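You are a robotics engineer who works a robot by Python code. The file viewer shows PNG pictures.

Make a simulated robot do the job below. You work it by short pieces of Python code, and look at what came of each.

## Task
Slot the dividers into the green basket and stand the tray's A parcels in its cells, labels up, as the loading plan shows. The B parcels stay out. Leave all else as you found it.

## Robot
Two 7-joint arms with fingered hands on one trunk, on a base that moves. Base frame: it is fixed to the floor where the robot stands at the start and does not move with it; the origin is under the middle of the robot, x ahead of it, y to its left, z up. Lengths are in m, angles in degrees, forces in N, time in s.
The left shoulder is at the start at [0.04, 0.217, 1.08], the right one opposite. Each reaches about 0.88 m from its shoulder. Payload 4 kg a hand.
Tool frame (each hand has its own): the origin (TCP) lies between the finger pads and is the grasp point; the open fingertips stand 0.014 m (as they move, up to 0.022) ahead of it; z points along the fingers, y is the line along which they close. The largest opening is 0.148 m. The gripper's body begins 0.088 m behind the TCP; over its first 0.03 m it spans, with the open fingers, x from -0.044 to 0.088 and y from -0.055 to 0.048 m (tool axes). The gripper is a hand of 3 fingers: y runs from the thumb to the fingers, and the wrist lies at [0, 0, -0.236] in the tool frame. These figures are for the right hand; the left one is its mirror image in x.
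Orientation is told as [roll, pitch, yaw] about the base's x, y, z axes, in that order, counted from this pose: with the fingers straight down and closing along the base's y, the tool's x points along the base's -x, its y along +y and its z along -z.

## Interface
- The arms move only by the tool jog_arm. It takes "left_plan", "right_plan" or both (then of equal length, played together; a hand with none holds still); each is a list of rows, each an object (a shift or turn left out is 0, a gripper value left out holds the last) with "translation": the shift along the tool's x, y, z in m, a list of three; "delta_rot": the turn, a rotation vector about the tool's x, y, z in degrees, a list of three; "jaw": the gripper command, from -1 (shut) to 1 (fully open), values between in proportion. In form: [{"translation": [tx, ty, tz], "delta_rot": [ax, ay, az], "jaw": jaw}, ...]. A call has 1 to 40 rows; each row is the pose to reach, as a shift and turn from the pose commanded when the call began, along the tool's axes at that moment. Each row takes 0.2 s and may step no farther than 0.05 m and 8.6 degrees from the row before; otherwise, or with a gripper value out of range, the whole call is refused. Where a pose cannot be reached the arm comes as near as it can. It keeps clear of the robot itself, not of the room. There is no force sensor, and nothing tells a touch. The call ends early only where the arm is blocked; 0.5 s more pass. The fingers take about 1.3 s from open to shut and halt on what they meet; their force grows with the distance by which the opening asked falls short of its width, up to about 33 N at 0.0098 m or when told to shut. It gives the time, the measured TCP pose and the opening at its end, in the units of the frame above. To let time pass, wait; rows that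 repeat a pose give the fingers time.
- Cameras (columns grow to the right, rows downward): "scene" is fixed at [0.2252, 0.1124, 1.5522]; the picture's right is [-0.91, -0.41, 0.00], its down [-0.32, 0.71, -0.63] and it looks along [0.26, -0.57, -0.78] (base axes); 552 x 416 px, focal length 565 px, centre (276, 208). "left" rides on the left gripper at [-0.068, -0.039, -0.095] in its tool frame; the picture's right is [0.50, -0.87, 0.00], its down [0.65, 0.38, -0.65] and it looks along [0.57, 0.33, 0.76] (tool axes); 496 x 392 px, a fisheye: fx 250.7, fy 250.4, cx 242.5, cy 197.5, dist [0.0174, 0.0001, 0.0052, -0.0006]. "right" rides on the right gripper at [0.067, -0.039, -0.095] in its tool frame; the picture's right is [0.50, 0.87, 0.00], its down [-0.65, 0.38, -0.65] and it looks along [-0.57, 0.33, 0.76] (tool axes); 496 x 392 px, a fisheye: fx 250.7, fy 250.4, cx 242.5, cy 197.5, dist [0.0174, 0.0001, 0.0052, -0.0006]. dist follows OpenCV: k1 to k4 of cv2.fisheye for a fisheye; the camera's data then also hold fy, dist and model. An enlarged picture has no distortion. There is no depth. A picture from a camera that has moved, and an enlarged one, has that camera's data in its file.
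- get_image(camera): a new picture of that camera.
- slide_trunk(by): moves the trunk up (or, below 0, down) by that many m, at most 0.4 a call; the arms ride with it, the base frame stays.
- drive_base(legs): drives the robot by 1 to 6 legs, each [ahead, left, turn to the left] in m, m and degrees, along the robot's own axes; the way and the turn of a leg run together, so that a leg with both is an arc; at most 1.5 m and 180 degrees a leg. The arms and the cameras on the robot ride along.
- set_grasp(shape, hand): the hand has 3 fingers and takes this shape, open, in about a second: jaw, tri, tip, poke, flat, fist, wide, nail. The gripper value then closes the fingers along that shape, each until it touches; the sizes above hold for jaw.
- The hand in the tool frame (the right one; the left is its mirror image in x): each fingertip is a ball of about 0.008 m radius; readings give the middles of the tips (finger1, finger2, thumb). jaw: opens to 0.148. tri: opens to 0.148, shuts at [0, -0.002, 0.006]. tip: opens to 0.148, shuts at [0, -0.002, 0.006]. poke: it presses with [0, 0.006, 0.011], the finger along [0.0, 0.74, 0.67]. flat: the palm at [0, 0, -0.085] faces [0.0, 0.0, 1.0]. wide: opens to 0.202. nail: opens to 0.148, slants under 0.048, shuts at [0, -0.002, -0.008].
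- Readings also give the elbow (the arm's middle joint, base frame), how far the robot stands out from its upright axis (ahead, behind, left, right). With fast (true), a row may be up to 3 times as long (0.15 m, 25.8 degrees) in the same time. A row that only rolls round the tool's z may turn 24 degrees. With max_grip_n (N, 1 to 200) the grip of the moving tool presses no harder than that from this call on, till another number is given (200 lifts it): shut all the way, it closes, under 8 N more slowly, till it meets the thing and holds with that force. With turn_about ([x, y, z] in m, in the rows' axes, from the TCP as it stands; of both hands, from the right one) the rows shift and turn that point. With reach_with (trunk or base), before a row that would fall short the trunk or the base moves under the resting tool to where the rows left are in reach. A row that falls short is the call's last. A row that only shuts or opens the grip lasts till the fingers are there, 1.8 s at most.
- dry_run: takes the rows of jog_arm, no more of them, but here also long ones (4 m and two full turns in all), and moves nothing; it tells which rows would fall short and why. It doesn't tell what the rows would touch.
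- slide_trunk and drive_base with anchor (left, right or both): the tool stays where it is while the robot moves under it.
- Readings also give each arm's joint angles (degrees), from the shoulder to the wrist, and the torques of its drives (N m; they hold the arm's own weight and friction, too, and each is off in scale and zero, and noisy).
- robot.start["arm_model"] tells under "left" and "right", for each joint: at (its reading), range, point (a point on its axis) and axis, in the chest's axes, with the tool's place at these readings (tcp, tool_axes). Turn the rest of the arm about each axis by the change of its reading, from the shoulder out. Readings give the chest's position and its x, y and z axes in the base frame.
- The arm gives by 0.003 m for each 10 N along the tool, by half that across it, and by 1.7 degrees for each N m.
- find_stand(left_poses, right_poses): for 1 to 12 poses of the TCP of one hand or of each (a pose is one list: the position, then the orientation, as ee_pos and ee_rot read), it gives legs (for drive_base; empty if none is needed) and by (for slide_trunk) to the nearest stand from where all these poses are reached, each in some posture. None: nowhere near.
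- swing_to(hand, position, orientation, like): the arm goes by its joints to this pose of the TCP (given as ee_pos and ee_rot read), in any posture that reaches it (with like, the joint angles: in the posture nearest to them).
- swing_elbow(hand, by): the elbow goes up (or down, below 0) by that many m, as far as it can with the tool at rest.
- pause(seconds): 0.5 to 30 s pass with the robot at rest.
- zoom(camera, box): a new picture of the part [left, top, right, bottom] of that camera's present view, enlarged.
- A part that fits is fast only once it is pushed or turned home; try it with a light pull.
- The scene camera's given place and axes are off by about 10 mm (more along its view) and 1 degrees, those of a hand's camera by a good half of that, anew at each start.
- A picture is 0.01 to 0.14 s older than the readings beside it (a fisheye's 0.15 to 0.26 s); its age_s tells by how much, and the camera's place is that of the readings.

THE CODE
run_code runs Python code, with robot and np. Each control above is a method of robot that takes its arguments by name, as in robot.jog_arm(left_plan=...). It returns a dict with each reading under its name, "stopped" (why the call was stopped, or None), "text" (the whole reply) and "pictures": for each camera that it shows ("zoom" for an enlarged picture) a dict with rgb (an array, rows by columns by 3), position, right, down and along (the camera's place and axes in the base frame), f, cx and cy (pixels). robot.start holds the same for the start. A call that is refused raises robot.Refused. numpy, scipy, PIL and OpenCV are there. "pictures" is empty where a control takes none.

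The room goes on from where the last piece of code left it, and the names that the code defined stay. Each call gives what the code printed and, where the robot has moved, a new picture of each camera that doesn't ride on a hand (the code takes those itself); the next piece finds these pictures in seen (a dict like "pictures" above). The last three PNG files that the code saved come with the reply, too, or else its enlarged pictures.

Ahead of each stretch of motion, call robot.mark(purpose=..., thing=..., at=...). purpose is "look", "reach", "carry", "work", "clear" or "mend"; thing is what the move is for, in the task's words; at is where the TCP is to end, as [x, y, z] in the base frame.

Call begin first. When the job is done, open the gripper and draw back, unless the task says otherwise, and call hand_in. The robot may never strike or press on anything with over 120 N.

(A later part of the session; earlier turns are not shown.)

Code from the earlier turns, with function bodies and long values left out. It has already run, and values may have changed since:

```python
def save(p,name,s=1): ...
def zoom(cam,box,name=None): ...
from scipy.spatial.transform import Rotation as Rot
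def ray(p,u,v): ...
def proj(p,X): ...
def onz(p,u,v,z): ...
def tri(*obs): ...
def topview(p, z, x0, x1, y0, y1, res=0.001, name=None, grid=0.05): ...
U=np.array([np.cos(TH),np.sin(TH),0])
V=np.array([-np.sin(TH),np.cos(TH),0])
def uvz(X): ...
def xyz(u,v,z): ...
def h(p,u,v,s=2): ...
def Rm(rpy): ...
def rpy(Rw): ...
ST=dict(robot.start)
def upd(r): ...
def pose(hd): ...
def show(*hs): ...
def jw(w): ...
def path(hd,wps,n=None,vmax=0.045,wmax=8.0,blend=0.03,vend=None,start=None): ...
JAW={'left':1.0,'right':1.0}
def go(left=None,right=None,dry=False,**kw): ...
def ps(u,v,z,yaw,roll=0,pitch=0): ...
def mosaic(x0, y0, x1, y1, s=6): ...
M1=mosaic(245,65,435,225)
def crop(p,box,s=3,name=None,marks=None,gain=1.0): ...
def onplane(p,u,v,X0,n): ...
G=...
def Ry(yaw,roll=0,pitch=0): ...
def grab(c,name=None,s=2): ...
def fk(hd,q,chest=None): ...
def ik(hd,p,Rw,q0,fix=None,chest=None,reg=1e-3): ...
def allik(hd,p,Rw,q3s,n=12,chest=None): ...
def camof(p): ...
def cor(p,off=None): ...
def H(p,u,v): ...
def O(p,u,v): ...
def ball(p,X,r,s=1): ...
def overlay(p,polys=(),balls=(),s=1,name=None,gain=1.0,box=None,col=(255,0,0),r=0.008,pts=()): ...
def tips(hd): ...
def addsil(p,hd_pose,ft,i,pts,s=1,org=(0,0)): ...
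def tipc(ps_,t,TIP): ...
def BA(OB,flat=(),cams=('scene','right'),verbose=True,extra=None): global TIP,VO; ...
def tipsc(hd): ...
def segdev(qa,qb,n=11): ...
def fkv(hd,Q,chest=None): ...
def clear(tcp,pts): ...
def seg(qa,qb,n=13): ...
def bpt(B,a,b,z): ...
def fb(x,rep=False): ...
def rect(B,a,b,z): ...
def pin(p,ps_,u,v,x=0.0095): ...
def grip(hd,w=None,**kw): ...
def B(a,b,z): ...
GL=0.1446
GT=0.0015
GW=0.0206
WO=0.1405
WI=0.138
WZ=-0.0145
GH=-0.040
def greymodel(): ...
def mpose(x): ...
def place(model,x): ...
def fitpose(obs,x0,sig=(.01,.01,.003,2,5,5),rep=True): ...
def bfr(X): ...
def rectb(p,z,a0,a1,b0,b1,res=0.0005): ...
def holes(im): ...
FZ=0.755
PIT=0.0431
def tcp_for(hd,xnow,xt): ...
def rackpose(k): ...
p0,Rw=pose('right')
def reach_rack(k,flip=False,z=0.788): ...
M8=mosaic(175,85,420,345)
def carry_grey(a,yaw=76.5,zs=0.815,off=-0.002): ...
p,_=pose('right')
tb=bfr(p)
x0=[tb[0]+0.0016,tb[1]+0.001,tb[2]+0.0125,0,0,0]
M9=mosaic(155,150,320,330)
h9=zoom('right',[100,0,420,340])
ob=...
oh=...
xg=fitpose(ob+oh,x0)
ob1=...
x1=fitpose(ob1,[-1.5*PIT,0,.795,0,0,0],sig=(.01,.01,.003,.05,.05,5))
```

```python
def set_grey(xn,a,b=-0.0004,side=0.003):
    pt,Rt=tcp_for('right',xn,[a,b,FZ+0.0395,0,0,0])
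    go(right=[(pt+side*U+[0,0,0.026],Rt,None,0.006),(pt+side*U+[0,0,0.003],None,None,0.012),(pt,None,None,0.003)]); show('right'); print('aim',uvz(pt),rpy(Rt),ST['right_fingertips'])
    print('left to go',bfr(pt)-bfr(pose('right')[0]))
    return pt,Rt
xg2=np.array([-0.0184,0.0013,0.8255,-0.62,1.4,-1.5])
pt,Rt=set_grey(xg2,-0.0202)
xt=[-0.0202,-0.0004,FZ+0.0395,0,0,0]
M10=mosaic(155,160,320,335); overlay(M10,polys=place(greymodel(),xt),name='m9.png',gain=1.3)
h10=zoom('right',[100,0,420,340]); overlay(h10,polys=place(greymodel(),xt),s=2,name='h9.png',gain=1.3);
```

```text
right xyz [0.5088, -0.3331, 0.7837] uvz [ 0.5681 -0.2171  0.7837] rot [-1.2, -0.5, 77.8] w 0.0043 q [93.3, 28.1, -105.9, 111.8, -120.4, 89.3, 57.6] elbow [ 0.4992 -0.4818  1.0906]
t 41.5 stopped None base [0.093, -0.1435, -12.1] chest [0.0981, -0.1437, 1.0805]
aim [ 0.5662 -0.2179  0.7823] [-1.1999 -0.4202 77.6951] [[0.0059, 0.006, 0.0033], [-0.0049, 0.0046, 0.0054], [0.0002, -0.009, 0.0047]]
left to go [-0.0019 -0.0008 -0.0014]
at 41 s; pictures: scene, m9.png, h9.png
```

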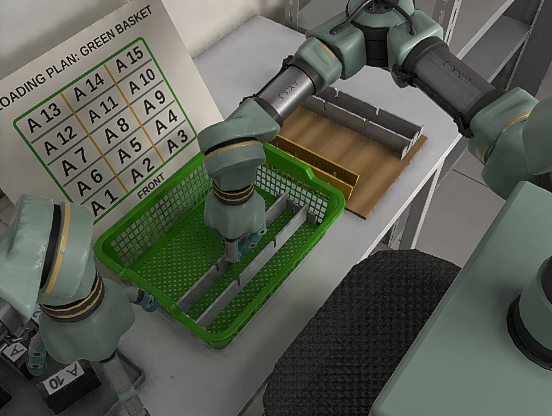

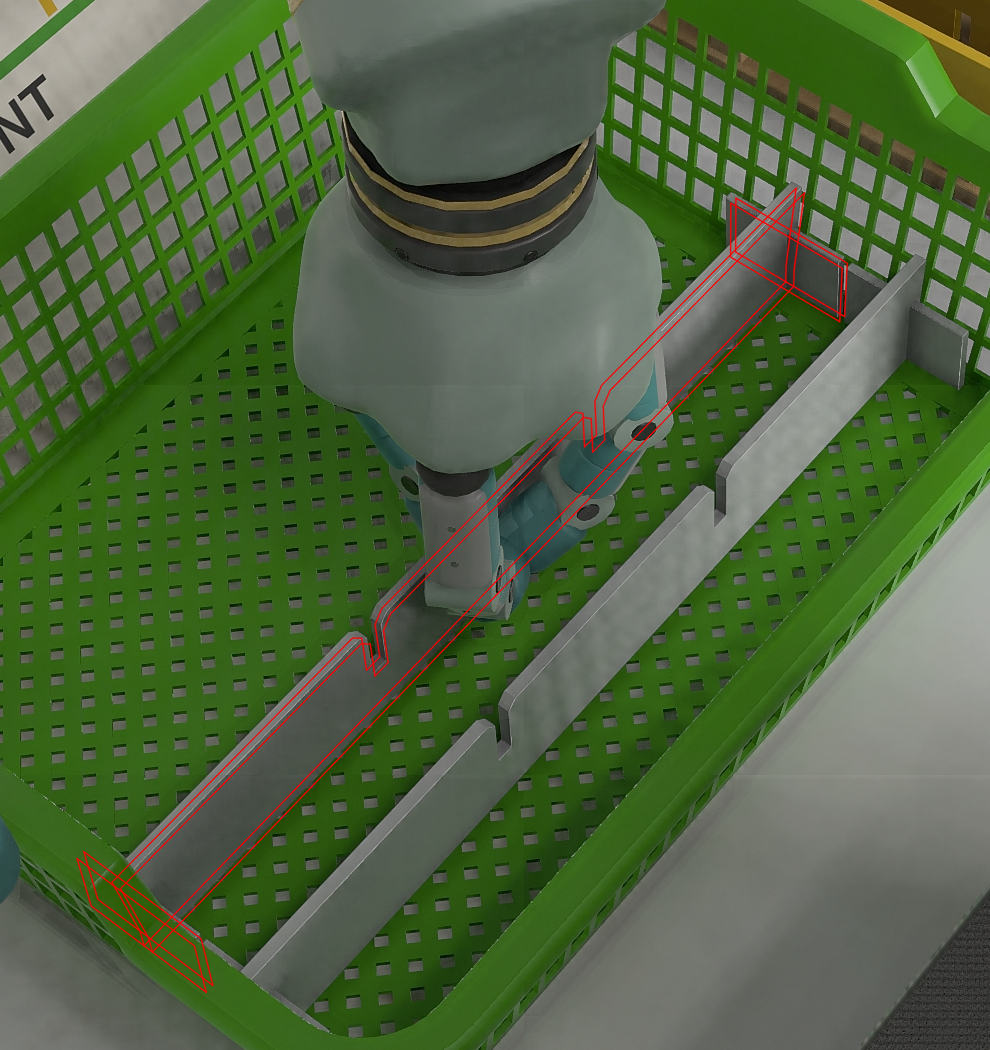

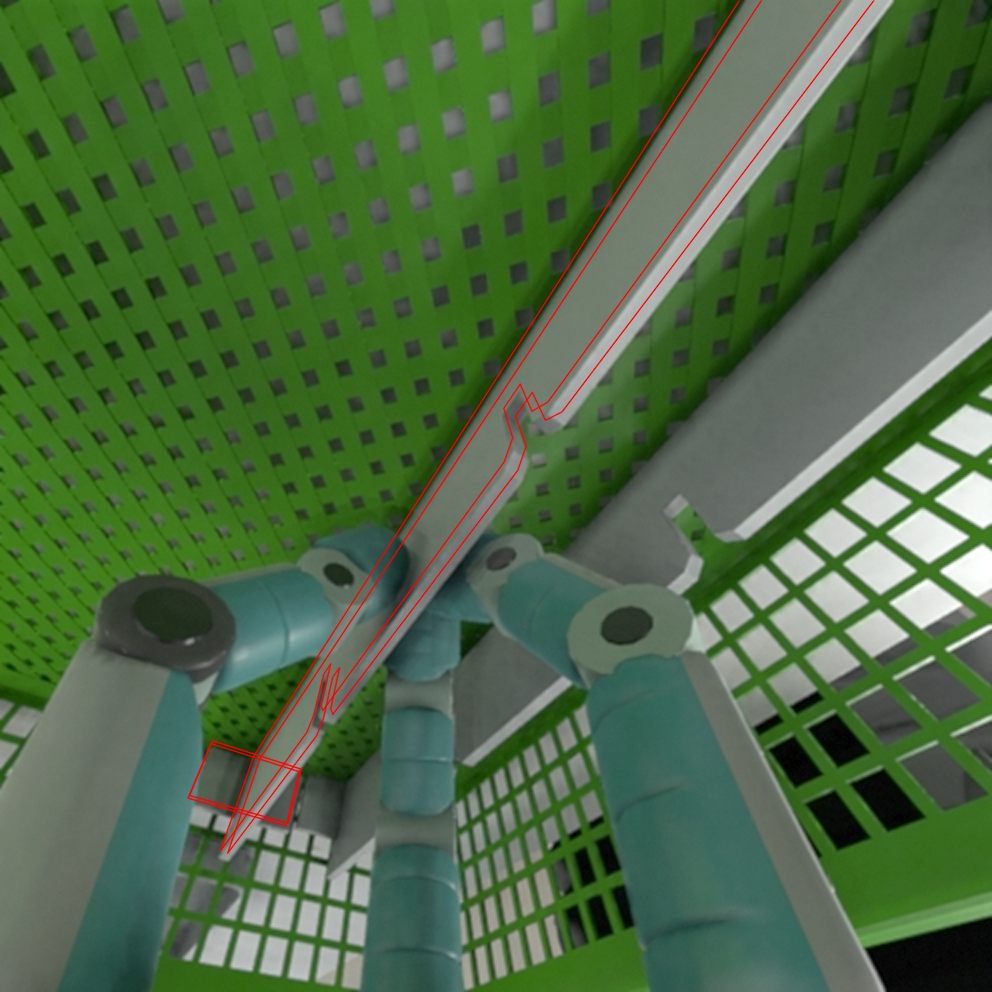

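```python
CMD={}
_path=path
def go(left=None,right=None,dry=False,rel=False,trust=0.35,**kw):
    """rows are laid from an estimate of the commanded pose (rel: from the measured one)"""
    pk={k:kw.pop(k) for k in ('vmax','wmax','n','blend') if k in kw}
    pl={};st={}
    for hd,w in(('left',left),('right',right)):
        if w:
            st[hd]=pose(hd) if (rel or hd not in CMD) else CMD[hd]
            pl[hd]=path(hd,w,start=st[hd],**pk)
    N=max(len(v) for v in pl.values())
    for hd,w in(('left',left),('right',right)):
        if w and len(pl[hd])<N: pl[hd]=path(hd,w,start=st[hd],**{**pk,'n':N})
    args={hd+'_plan':v for hd,v in pl.items()}
    if dry:
        r=robot.dry_run(**args); print(r['text'].split('\n')[0] if 'every row' in r['text'] else r['text']); return 'every row' in r['text']
    c0={hd:CMD.get(hd,pose(hd)) for hd in pl}
    r=upd(robot.jog_arm(**args,**kw))
    for hd in pl:
        JAW[hd]=pl[hd][-1]['jaw']; row=pl[hd][-1]; p,Rw=c0[hd]
        pc=p+Rw@np.array(row['translation']); Rc=Rw@Rot.from_rotvec(np.radians(row['delta_rot'])).as_matrix(); pm,Rm_=pose(hd)
        if r['stopped'] or np.linalg.norm(pc-pm)>0.01: CMD.pop(hd,None); continue
        CMD[hd]=(pc+trust*(pm-pc),Rot.from_rotvec(trust*Rot.from_matrix(Rm_@Rc.T).as_rotvec()).as_matrix()@Rc)
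    if r['stopped']: print('STOPPED',r['text'])
    return r
p0,Rw=pose('right')
go(right=[(p0-0.0018*U-0.0007*V+[0,0,-0.0016],None)],n=1,rel=True); print(bfr(pt)-bfr(pose('right')[0]))
robot.mark(purpose='clear',thing='grey divider',at=list(map(float,p0+[0,0,0.1])))
grip('right',0.03)
T=reach_rack('g3')
M11=mosaic(155,160,320,335); overlay(M11,polys=place(greymodel(),xt)+place(greymodel(),x1),name='m9.png',gain=1.3)
R8=grab('right','right.png')
```

```text
[ 0.0011 -0.0011 -0.0008]
right xyz [0.4604, -0.7065, 0.7868] uvz [ 0.6003 -0.5922  0.7868] rot [0.2, -0.1, -10.2] w 0.0306 q [93.6, 67.0, -106.4, 88.7, -115.4, 91.4, 82.1] elbow [ 0.3323 -0.6606  1.0886]
t 48.2 stopped None base [0.093, -0.1435, -12.1] chest [0.098, -0.1454, 1.0847]
aim [ 0.6015 -0.5925  0.788 ] -10.312696151202555
at 48 s; pictures: scene, m9.png, right.png
```

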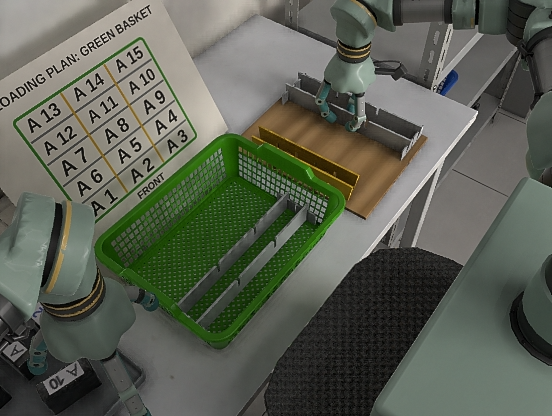

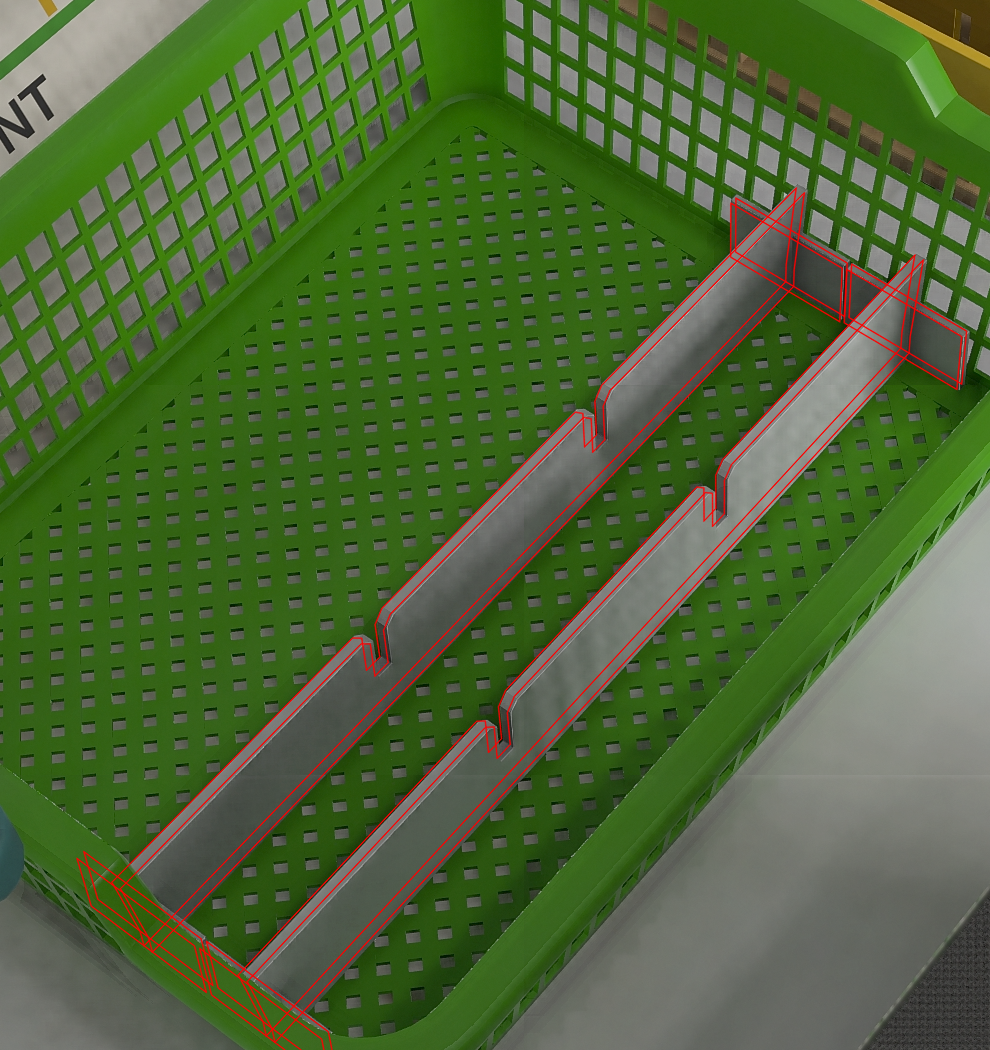

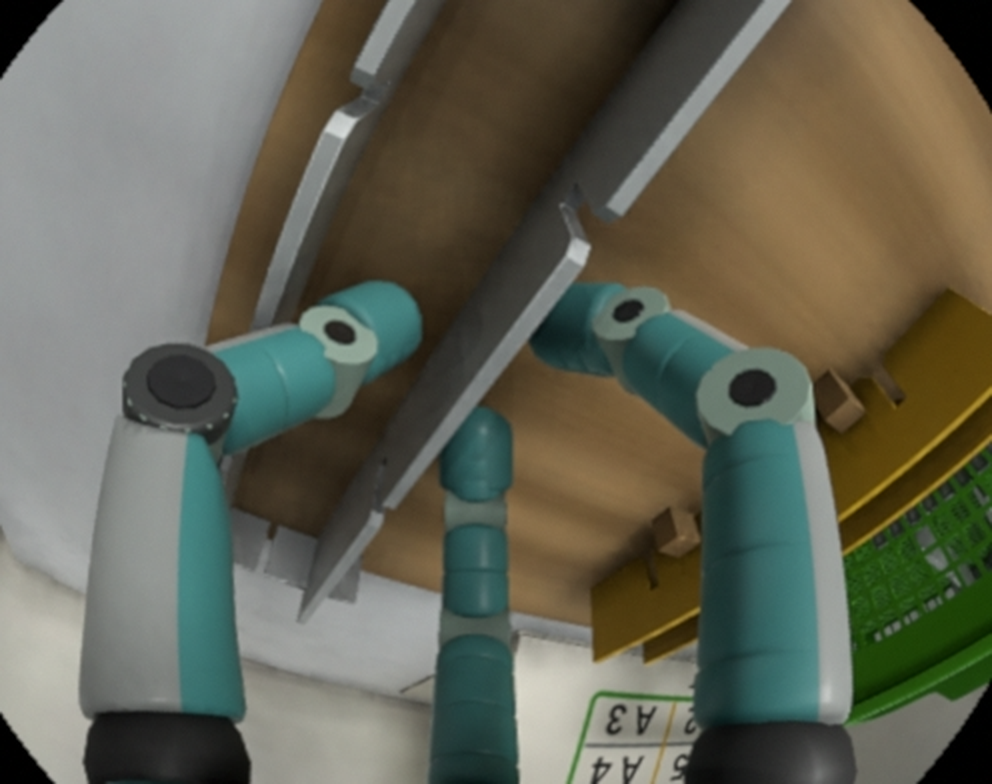

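```python
grip('right'); print(ST['right_fingertips'],ST['right_gripper_width'])
carry_grey(0.0225+0.002,yaw=77.2)
p,_=pose('right'); tb=bfr(p); x0=[tb[0]+0.003,tb[1]+0.001,tb[2]+0.014,0,0,0]
M12=mosaic(135,140,300,315); overlay(M12,name='m9.png',gain=1.3)
h12=zoom('right',[100,0,420,340]); overlay(h12,s=2,name='h9.png',gain=1.3);
```

```text
[[0.0056, 0.0032, 0.0043], [-0.0074, 0.0036, 0.0056], [-0.0003, -0.0119, 0.0063]] 0.0056
right xyz [0.5521, -0.3424, 0.8142] uvz [ 0.6124 -0.2169  0.8142] rot [-0.2, 0.0, 77.2] w 0.005 q [96.0, 26.0, -104.2, 100.9, -114.8, 92.7, 46.9] elbow [ 0.504  -0.468   1.1116]
t 55.1 stopped None base [0.093, -0.1435, -12.1] chest [0.1, -0.1445, 1.0813]
[[0.0051, 0.0033, 0.0043], [-0.0052, 0.0044, 0.0045], [0.0004, -0.011, 0.0042]]
at 55 s; pictures: scene, m9.png, h9.png
```

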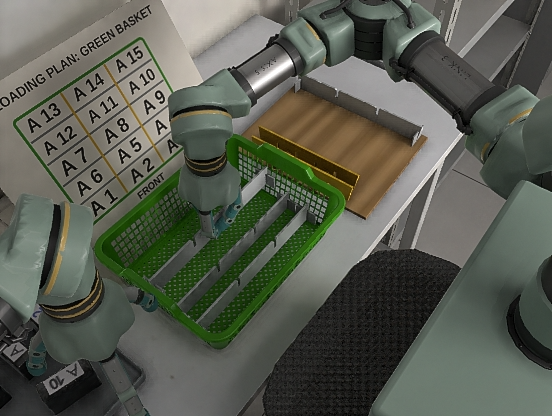

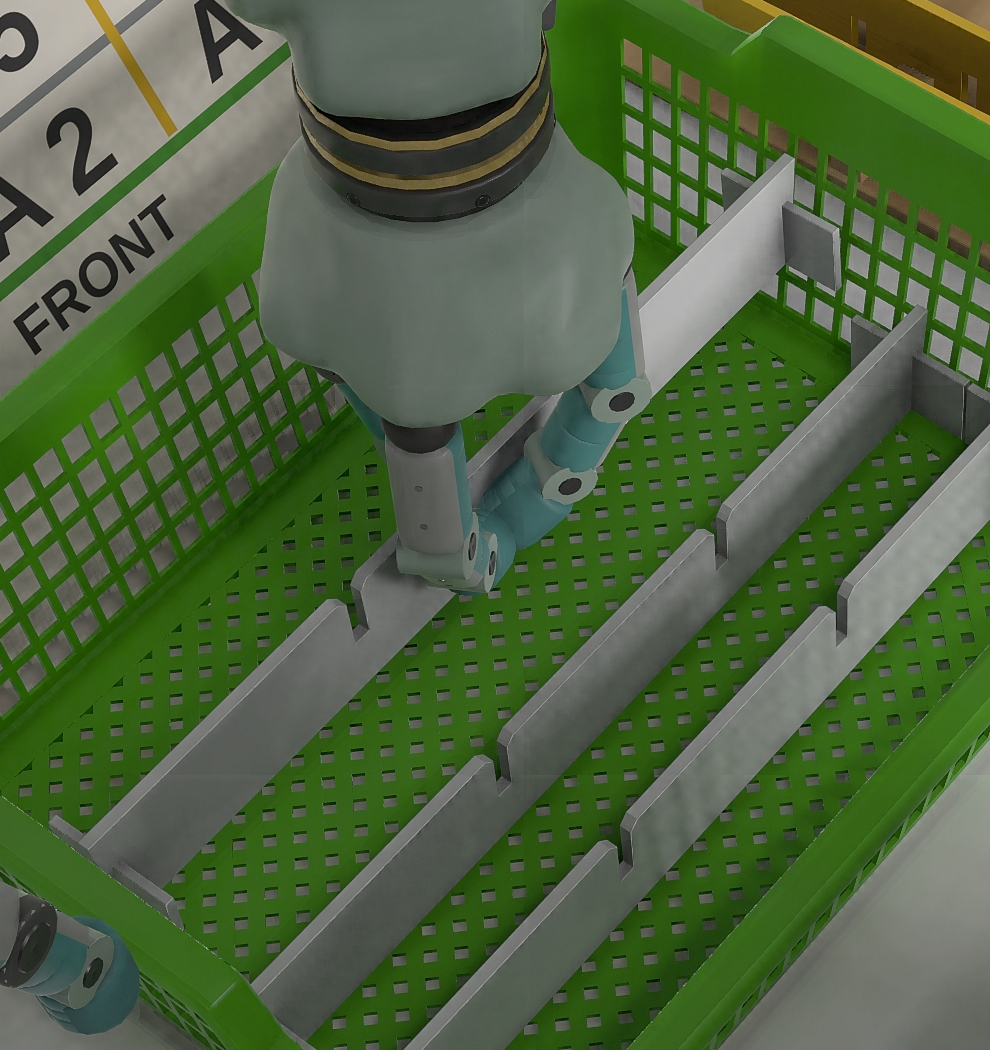

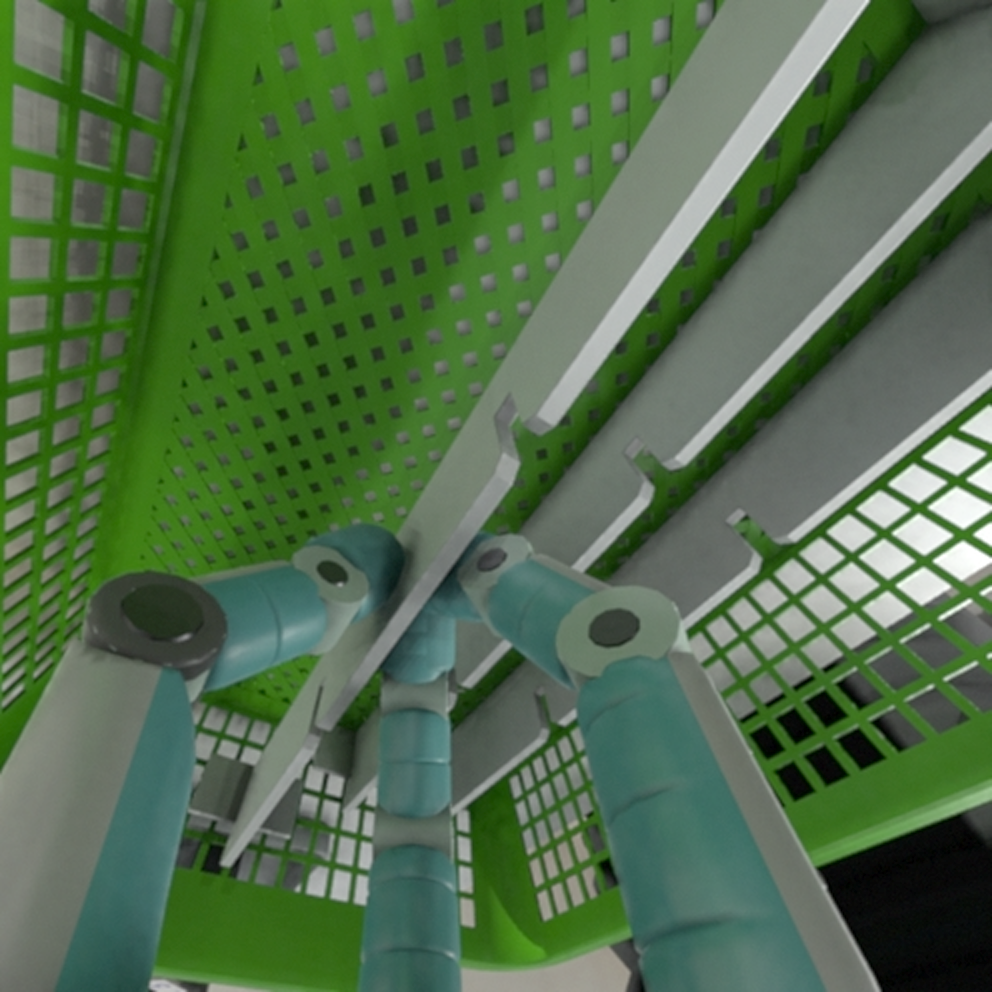

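```python
ob=[(M12,794,159,(-GT,-GL,0)),(M12,785,154,(GT,-GL,0)),(M12,91,850,(-GT,GL,0)),(M12,80,843,(GT,GL,0)),(M12,839,226,(-GW,-WO,WZ)),(M12,834,290,(-GW,-WI,GH)),(M12,49,820,(GW,WO,WZ)),(M12,166,908,(-GW,WO,WZ)),(M12,722,172,(GW,-WI,WZ)),(M12,327,599,(GT,.0529,0))]
oh=[(h12,554/2,427/2,(-GT,-.0529,0)),(h12,536/2,416/2,(GT,-.0529,0)),(h12,329/2,731/2,(-GT,.0411,0)),(h12,318/2,724/2,(GT,.0411,0)),(h12,229/2,867/2,(-GT,GL,0)),(h12,212/2,755/2,(GW,WI,GH)),(h12,290/2,838/2,(-GW,WI,WZ))]
fitpose(ob,x0); fitpose(oh,x0); xg=fitpose(ob+oh,x0); print(tb)
ob2=[(M12,926,309,(-GT,-GL,0)),(M12,917,304,(GT,-GL,0)),(M12,852,318,(GW,-WI,WZ)),(M12,477,756,(GT,.0529,0)),(M12,499,731,(GT,.0411,0)),(M12,697,530,(GT,-.0411,0)),(M12,718,506,(GT,-.0529,0))]
x2=fitpose(ob2,[-.02,0,.7946,0,0,0],sig=(.01,.01,.0002,.05,.05,5))
ob1=[(M12,599,841,(GT,.0529,0)),(M12,620,817,(GT,.0411,0)),(M12,818,606,(GT,-.0411,0)),(M12,839,581,(GT,-.0529,0))]
x1=fitpose(ob1,[-.063,0,.7946,0,0,0],sig=(.01,.01,.0002,.05,.05,.5))
```

```text
pose [ 0.0264  0.0001  0.8284 -0.7711  0.1057  0.4808] res mm [0.3 0.3 0.5 0.2 0.8 0.1 0.6 0.3 0.2 0.6]
pose [ 0.0254  0.0029  0.8272 -0.0516  0.968   0.4095] res mm [0.5 0.1 0.2 0.9 0.7 0.3 0.5]
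pose [ 0.0259  0.0009  0.8296 -0.6677  0.7725  0.539 ] res mm [0.5 0.2 0.9 0.2 0.7 0.2 1.  0.4 0.2 0.4 1.8 1.9 0.4 1.3 0.9 0.7 0.6]
[ 0.0225 -0.0002  0.8142]
pose [-0.0203 -0.0013  0.7946 -0.022  -0.0012  0.2267] res mm [0.4 0.3 0.8 0.4 1.9 0.1 1.7]
pose [-0.0628 -0.0003  0.7946 -0.0004  0.      0.1904] res mm [0.9 1.9 0.9 0.7]
at 55 s; pictures: none, as the robot has not moved
```

```python
xg3=np.array([0.0262,0.0006,0.8285,-0.7,0.4,0.45])
pt,Rt=set_grey(xg3,0.0224,b=-0.0005)
xt=[0.0224,-0.0005,FZ+0.0395,0,0,0]
M13=mosaic(140,150,300,315); overlay(M13,polys=place(greymodel(),xt),name='m9.png',gain=1.3)
h13=zoom('right',[100,0,420,340]); overlay(h13,polys=place(greymodel(),xt),s=2,name='h9.png',gain=1.3);
```

```text
right xyz [0.549, -0.3432, 0.7804] uvz [ 0.6095 -0.2184  0.7804] rot [-0.8, -0.4, 76.7] w 0.0051 q [92.3, 26.4, -105.0, 101.6, -118.1, 89.5, 49.9] elbow [ 0.5006 -0.4742  1.0858]
t 56.5 stopped None base [0.093, -0.1435, -12.1] chest [0.1, -0.1444, 1.0813]
aim [ 0.6087 -0.2178  0.7802] [-0.5883 -0.7066 76.75  ] [[0.0051, 0.0033, 0.0043], [-0.0052, 0.0044, 0.0045], [0.0004, -0.011, 0.0042]]
left to go [-0.0008  0.0005 -0.0002]
at 57 s; pictures: scene, m9.png, h9.png
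```

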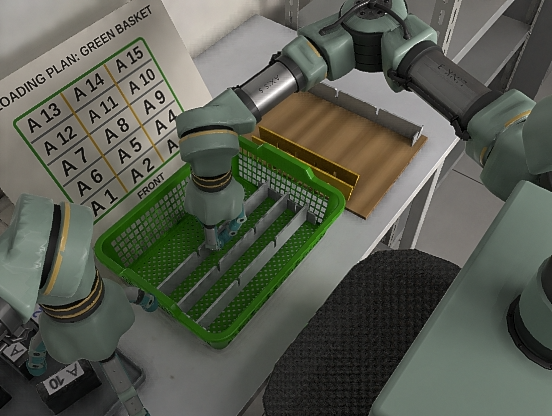

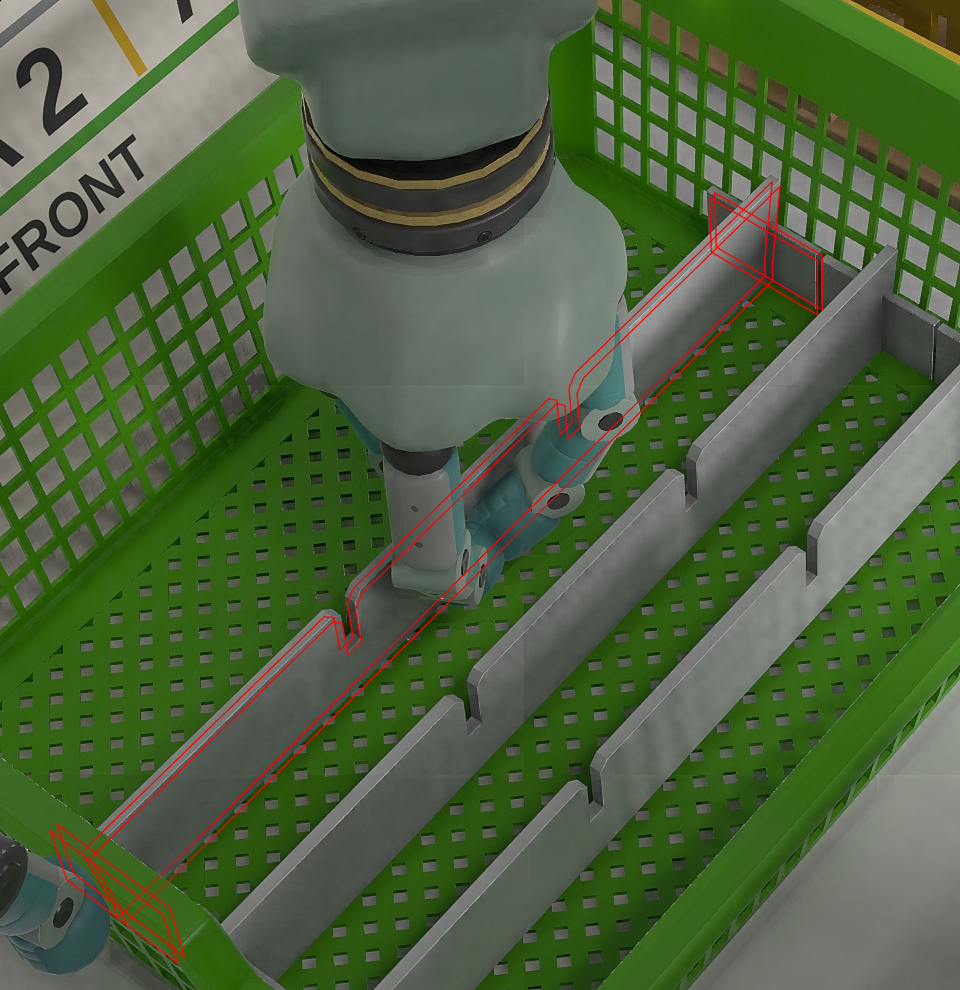

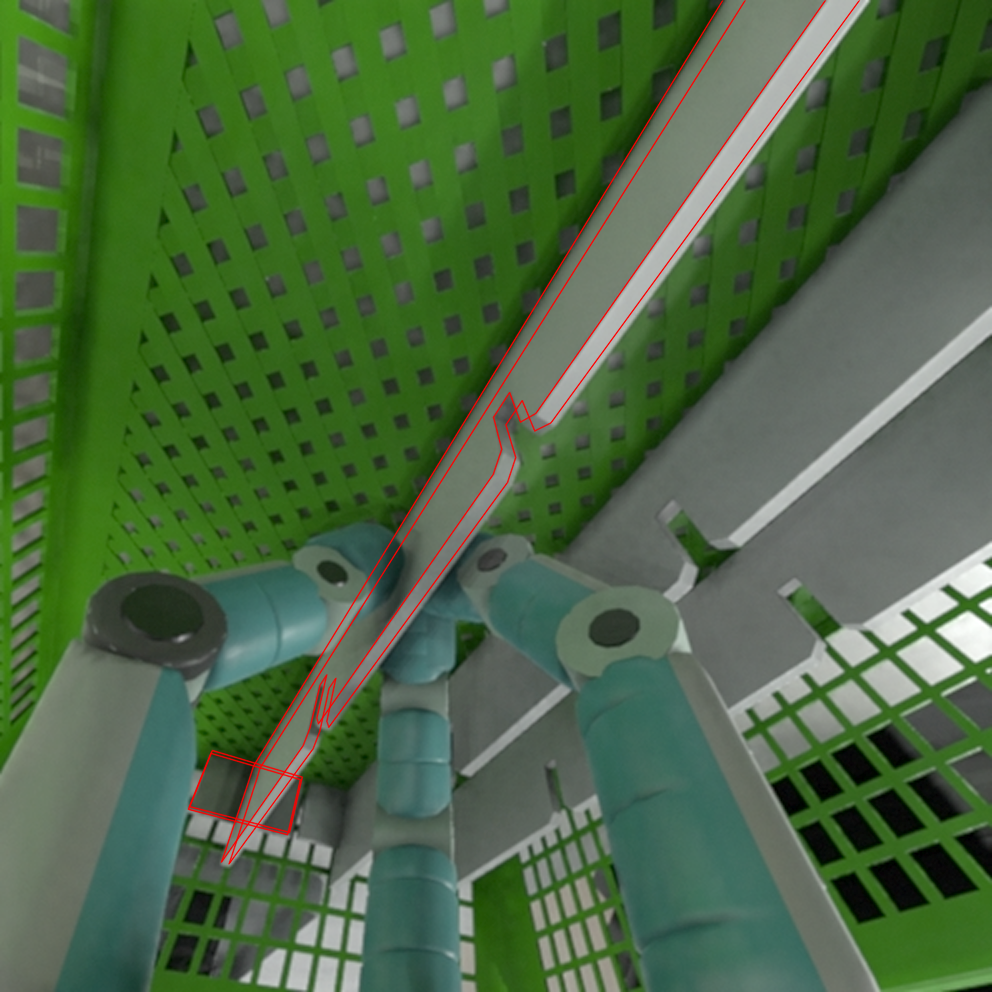

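```python
p0,Rw=pose('right')
robot.mark(purpose='clear',thing='grey divider',at=list(map(float,p0+[0,0,0.1])))
c,y,n=rackpose('g4'); Tt=c-0.0035*n; Tt[2]=0.788
ok=go(right=[(p0+[0,0,0.115],None),(Tt+[0,0,0.107],Ry(y+180)),(Tt,None)],dry=True)
if ok:
    grip('right',0.03)
    T=reach_rack('g4',flip=True)
    M14=mosaic(140,150,320,335); overlay(M14,polys=place(greymodel(),xt),name='m9.png',gain=1.3)
    R8=grab('right','right.png')
```

```text
every row is in reach
right xyz [0.452, -0.7599, 0.7872] uvz [ 0.6035 -0.6462  0.7872] rot [-0.3, -0.2, 169.6] w 0.0305 q [103.4, 66.2, -121.7, 78.5, -105.1, 85.7, -107.4] elbow [ 0.33   -0.6609  1.1049]
t 63.1 stopped None base [0.093, -0.1435, -12.1] chest [0.098, -0.1457, 1.0806]
aim [ 0.6035 -0.6457  0.788 ] 169.4750632831981
at 63 s; pictures: scene, m9.png, right.png
```

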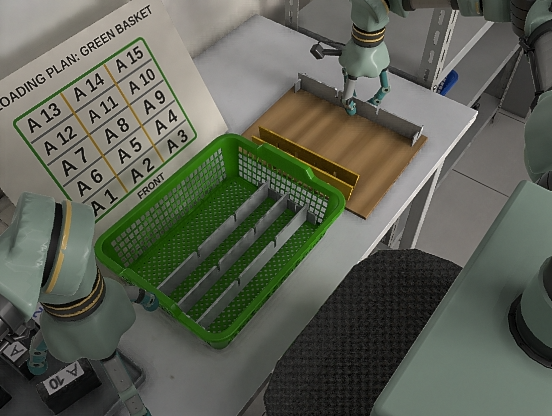

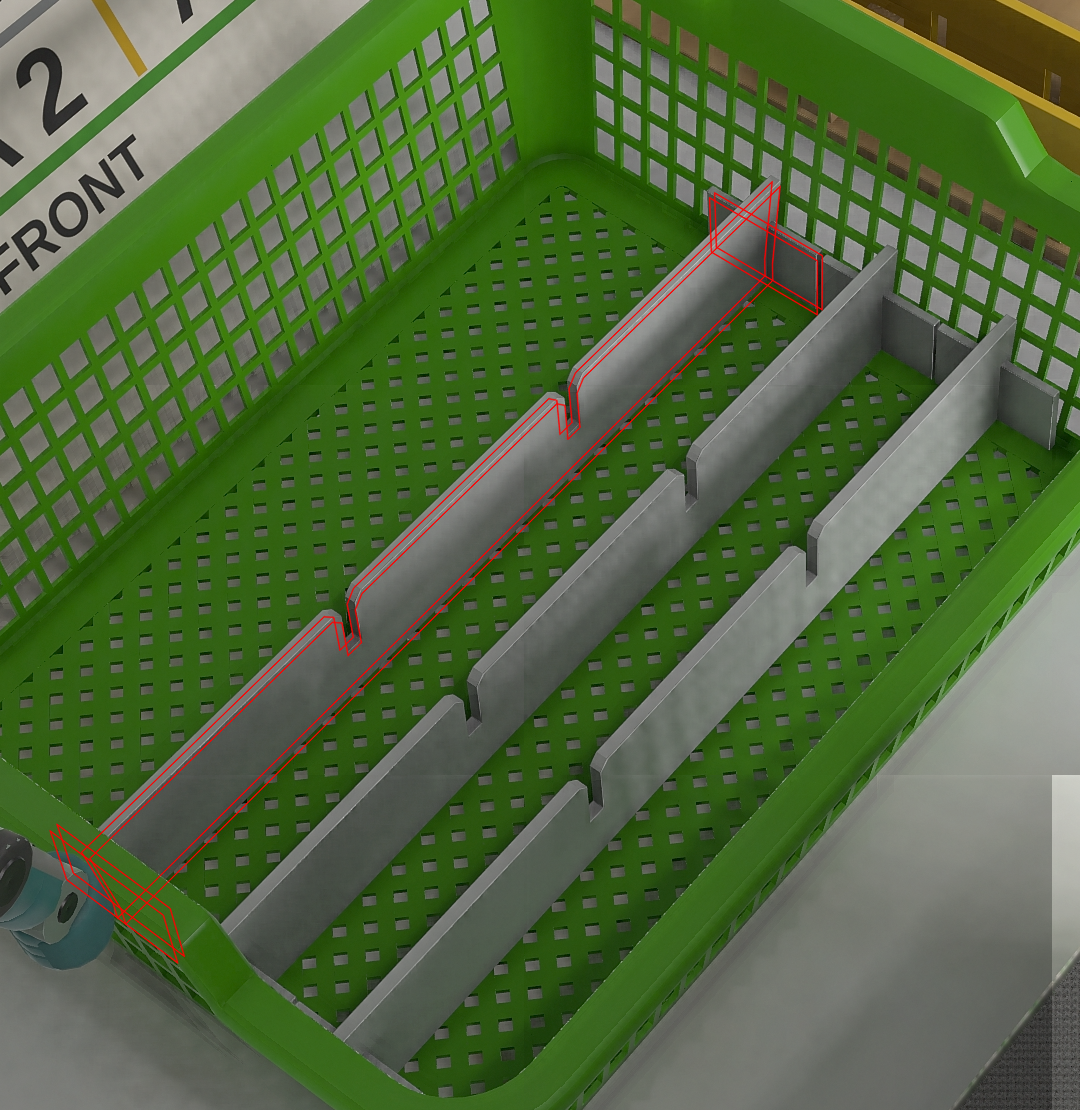

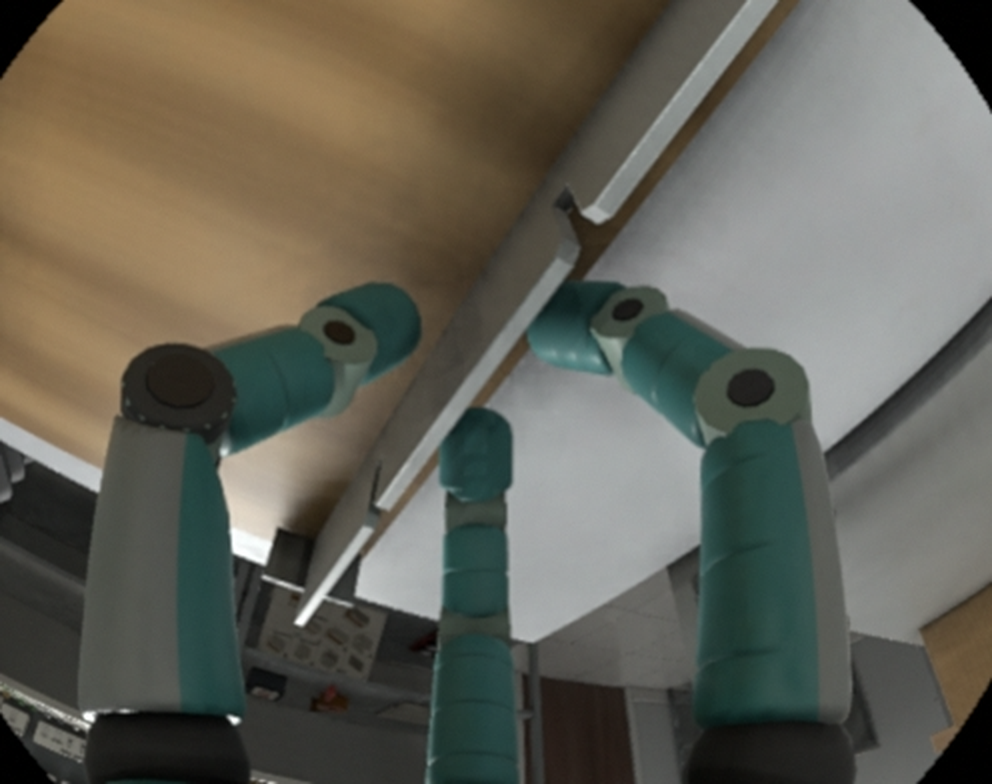

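```python
p0,_=pose('right')
ok=go(right=[(p0+[0,0,0.13],None),(B(0.071,0,0.917),Ry(257.0)),(B(0.071,0,0.78),None)],dry=True)
if ok:
    grip('right'); print(ST['right_fingertips'],ST['right_gripper_width'])
    carry_grey(0.0655+0.002,yaw=257.0,off=0.003,zs=0.817)
    p,_=pose('right'); tb=bfr(p); x0=[tb[0]-0.003,tb[1],tb[2]+0.014,0,0,0]
    M15=mosaic(115,130,280,300); overlay(M15,name='m9.png',gain=1.3)
    h15=zoom('right',[100,0,420,340]); overlay(h15,s=2,name='h9.png',gain=1.3);
```

```text
every row is in reach
[[0.0051, 0.0044, 0.0039], [-0.0049, 0.0039, 0.005], [0.0004, -0.01, 0.0048]] 0.0044
right xyz [0.5996, -0.351, 0.8175] uvz [ 0.6606 -0.2152  0.8175] rot [0.0, 0.0, -102.9] w 0.0044 q [100.1, 21.1, -111.7, 87.9, -104.8, 86.1, -140.7] elbow [ 0.5107 -0.4411  1.1334]
t 70.0 stopped None base [0.093, -0.1435, -12.1] chest [0.0991, -0.1434, 1.0823]
[[0.0051, 0.0044, 0.0039], [-0.0049, 0.0039, 0.005], [0.0004, -0.01, 0.0048]]
at 70 s; pictures: scene, m9.png, h9.png
```

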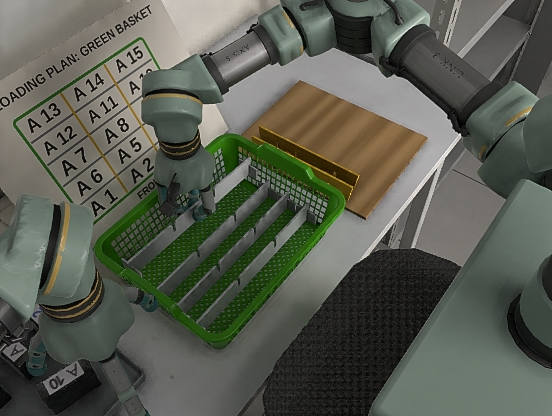

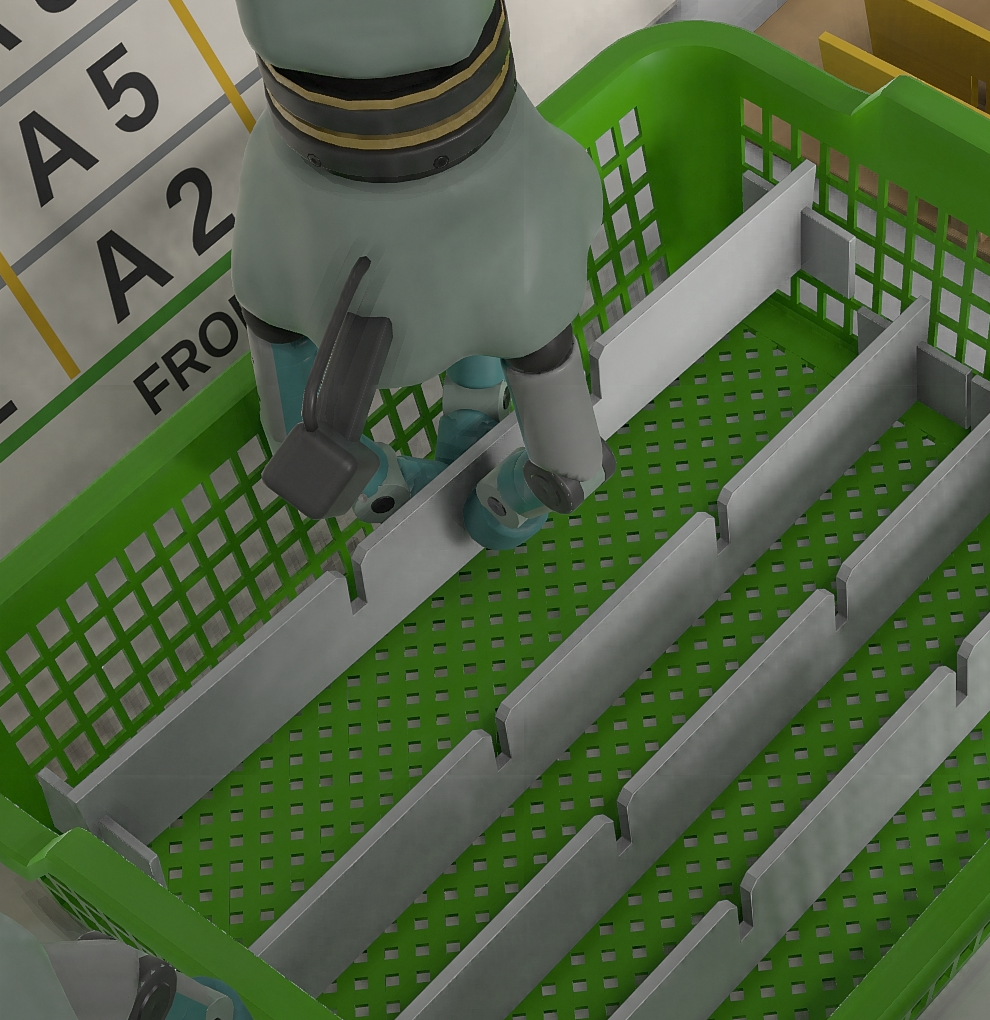

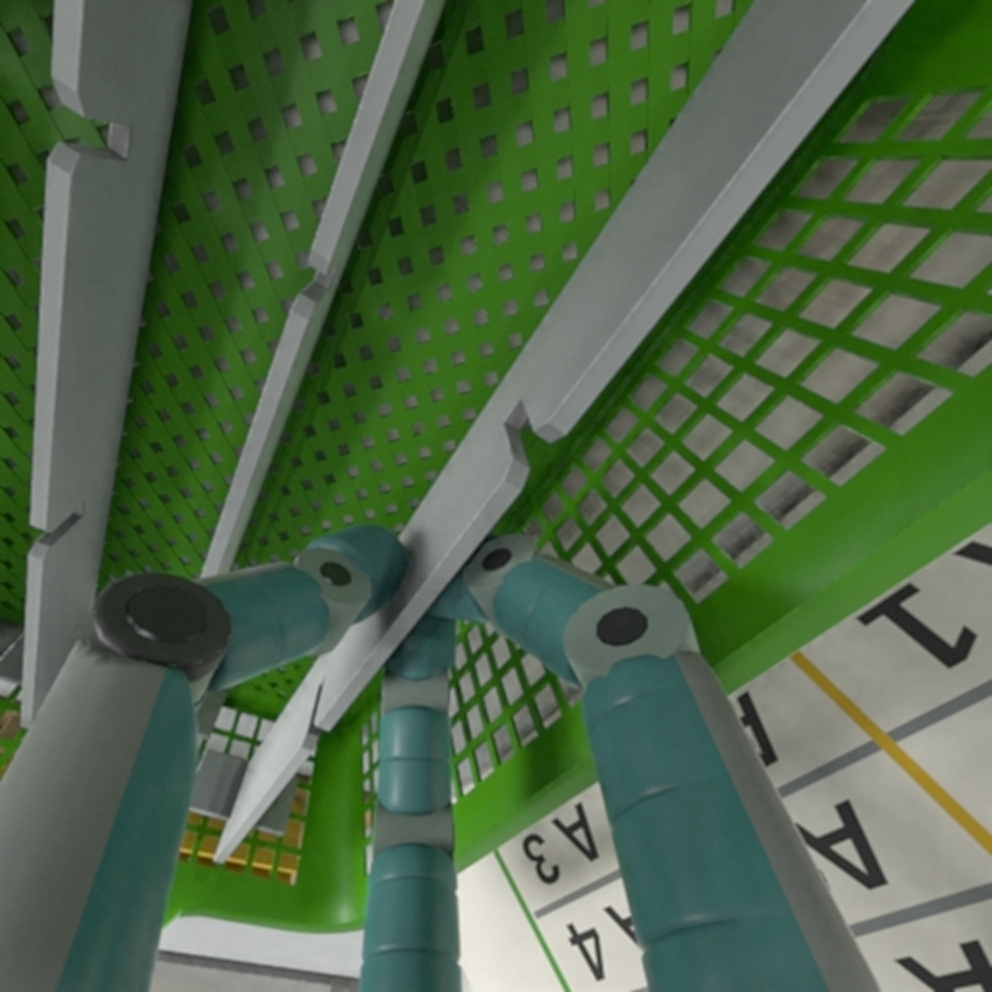

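```python
ob=[(M15,815,165,(-GT,-GL,0)),(M15,807,160,(GT,-GL,0)),(M15,78,800,(-GT,GL,0)),(M15,69,793,(GT,GL,0)),(M15,856,238,(-GW,-WO,WZ)),(M15,848,298,(-GW,-WI,GH)),(M15,37,775,(GW,WO,WZ)),(M15,148,862,(-GW,WO,WZ)),(M15,743,175,(GW,-WI,WZ)),(M15,331,570,(GT,.0532,0))]
oh=[(h15,567/2,434/2,(GT,.0532,0)),(h15,549/2,421/2,(-GT,.0532,0)),(h15,329/2,729/2,(GT,-.0408,0)),(h15,317/2,722/2,(-GT,-.0408,0)),(h15,222/2,864/2,(GT,-GL,0)),(h15,209/2,751/2,(-GW,-WI,GH)),(h15,283/2,832/2,(GW,-WI,WZ))]
fitpose(ob,x0); fitpose(oh,x0); xg=fitpose(ob+oh,x0); print(tb)
ob3=[(M15,929,300,(-GT,-GL,0)),(M15,921,295,(GT,-GL,0)),(M15,857,310,(GW,-WI,WZ)),(M15,476,730,(GT,.0532,0)),(M15,500,707,(GT,.0408,0)),(M15,700,512,(GT,-.0408,0)),(M15,721,489,(GT,-.0532,0))]
x3=fitpose(ob3,[.022,0,.7946,0,0,0],sig=(.01,.01,.0002,.05,.05,5))
overlay(M15,polys=place(greymodel(),xg)+place(greymodel(),x3),name='m9.png',gain=1.3)
overlay(h15,polys=place(greymodel(),xg)+place(greymodel(),x3)+place(greymodel(),x2),s=2,name='h9.png',gain=1.3);
```

```text
pose [ 0.0656  0.0015  0.8346  1.3561 -2.4602 -0.9304] res mm [0.1 0.1 0.3 0.2 0.3 0.3 0.6 0.6 0.2 0.7]
pose [ 0.0669 -0.001   0.8316  0.3303 -1.977  -1.4072] res mm [0.6 0.2 0.1 0.9 0.1 0.9 0.9]
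pose [ 0.0657  0.0012  0.8342  1.1847 -2.1405 -1.035 ] res mm [0.4 0.4 0.2 0.1 0.4 0.5 0.7 0.7 0.6 0.6 2.  1.7 0.3 1.  0.6 1.9 0.9]
[0.0708 0.0015 0.8175]
pose [ 0.0237 -0.0022  0.7946 -0.0065 -0.0023  0.2596] res mm [0.2 0.2 0.5 0.5 2.2 0.7 1.6]
at 70 s; pictures: m9.png, h9.png
```

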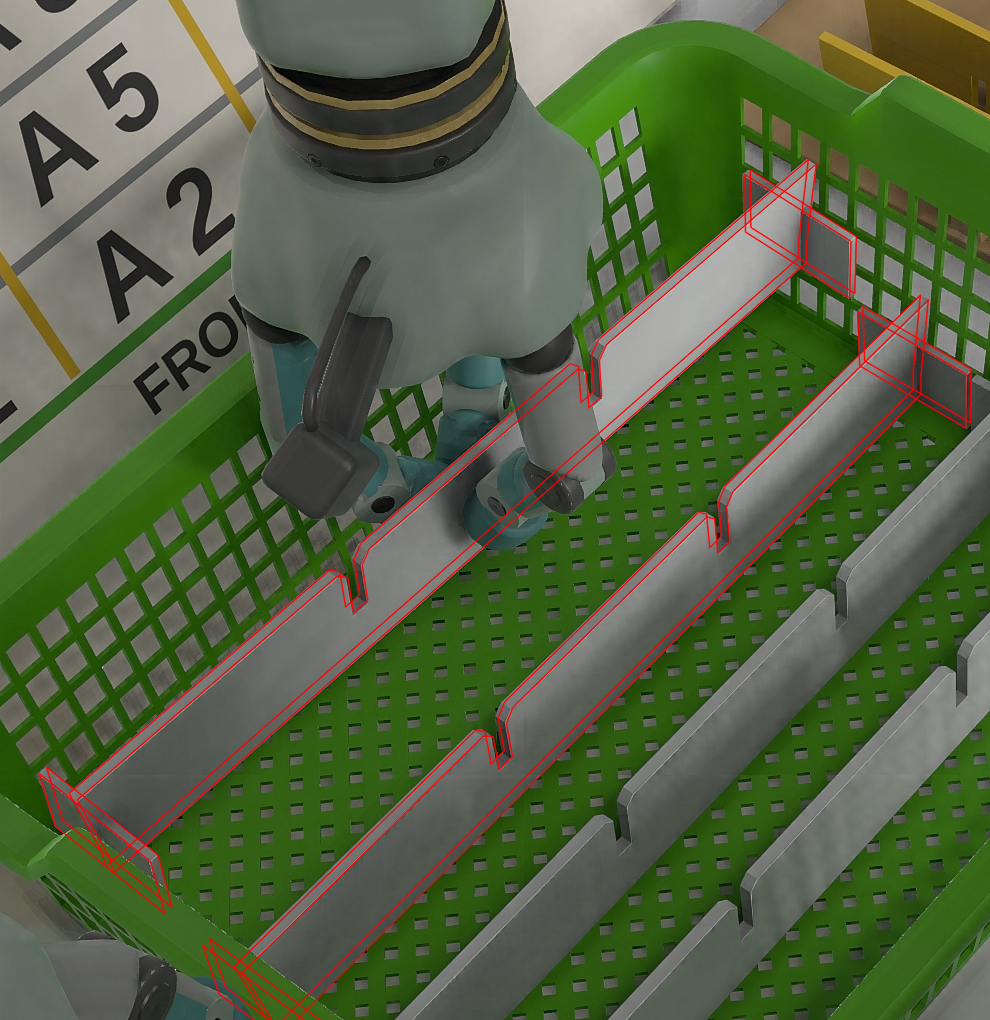

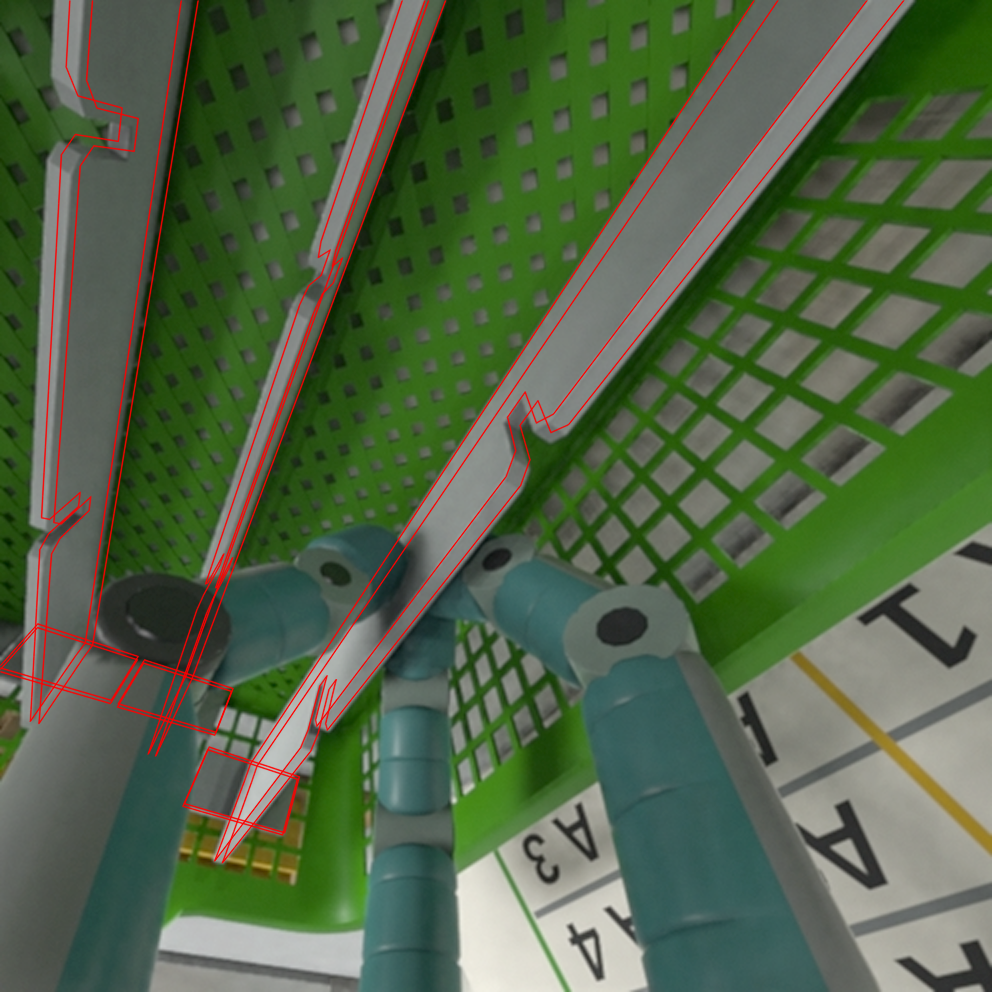

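```python
xg4=np.array([0.0657,0.0013,0.8340,1.1,-2.1,-1.0])
pt,Rt=set_grey(xg4,0.0657,b=-0.0006)
xt=[0.0657,-0.0006,FZ+0.0405,0,0,0]
M16=mosaic(115,135,290,305); overlay(M16,polys=place(greymodel(),xt),name='m9.png',gain=1.3)
h16=zoom('right',[100,0,420,340]); overlay(h16,polys=place(greymodel(),xt),s=2,name='h9.png',gain=1.3);
```

```text
right xyz [0.6007, -0.3522, 0.7792] uvz [ 0.6619 -0.2161  0.7792] rot [-1.9, -0.9, -101.6] w 0.0041 q [96.2, 19.3, -113.2, 84.0, -105.0, 84.6, -143.3] elbow [ 0.5166 -0.4307  1.1082]
t 71.7 stopped None base [0.0931, -0.1435, -12.1] chest [0.0986, -0.1431, 1.0824]
aim [ 0.66   -0.2173  0.7778] [  -2.1075   -1.0855 -101.9002] [[0.0051, 0.0044, 0.0039], [-0.0049, 0.0039, 0.005], [0.0004, -0.01, 0.0048]]
left to go [-0.0019 -0.0012 -0.0014]
at 72 s; pictures: scene, m9.png, h9.png
```

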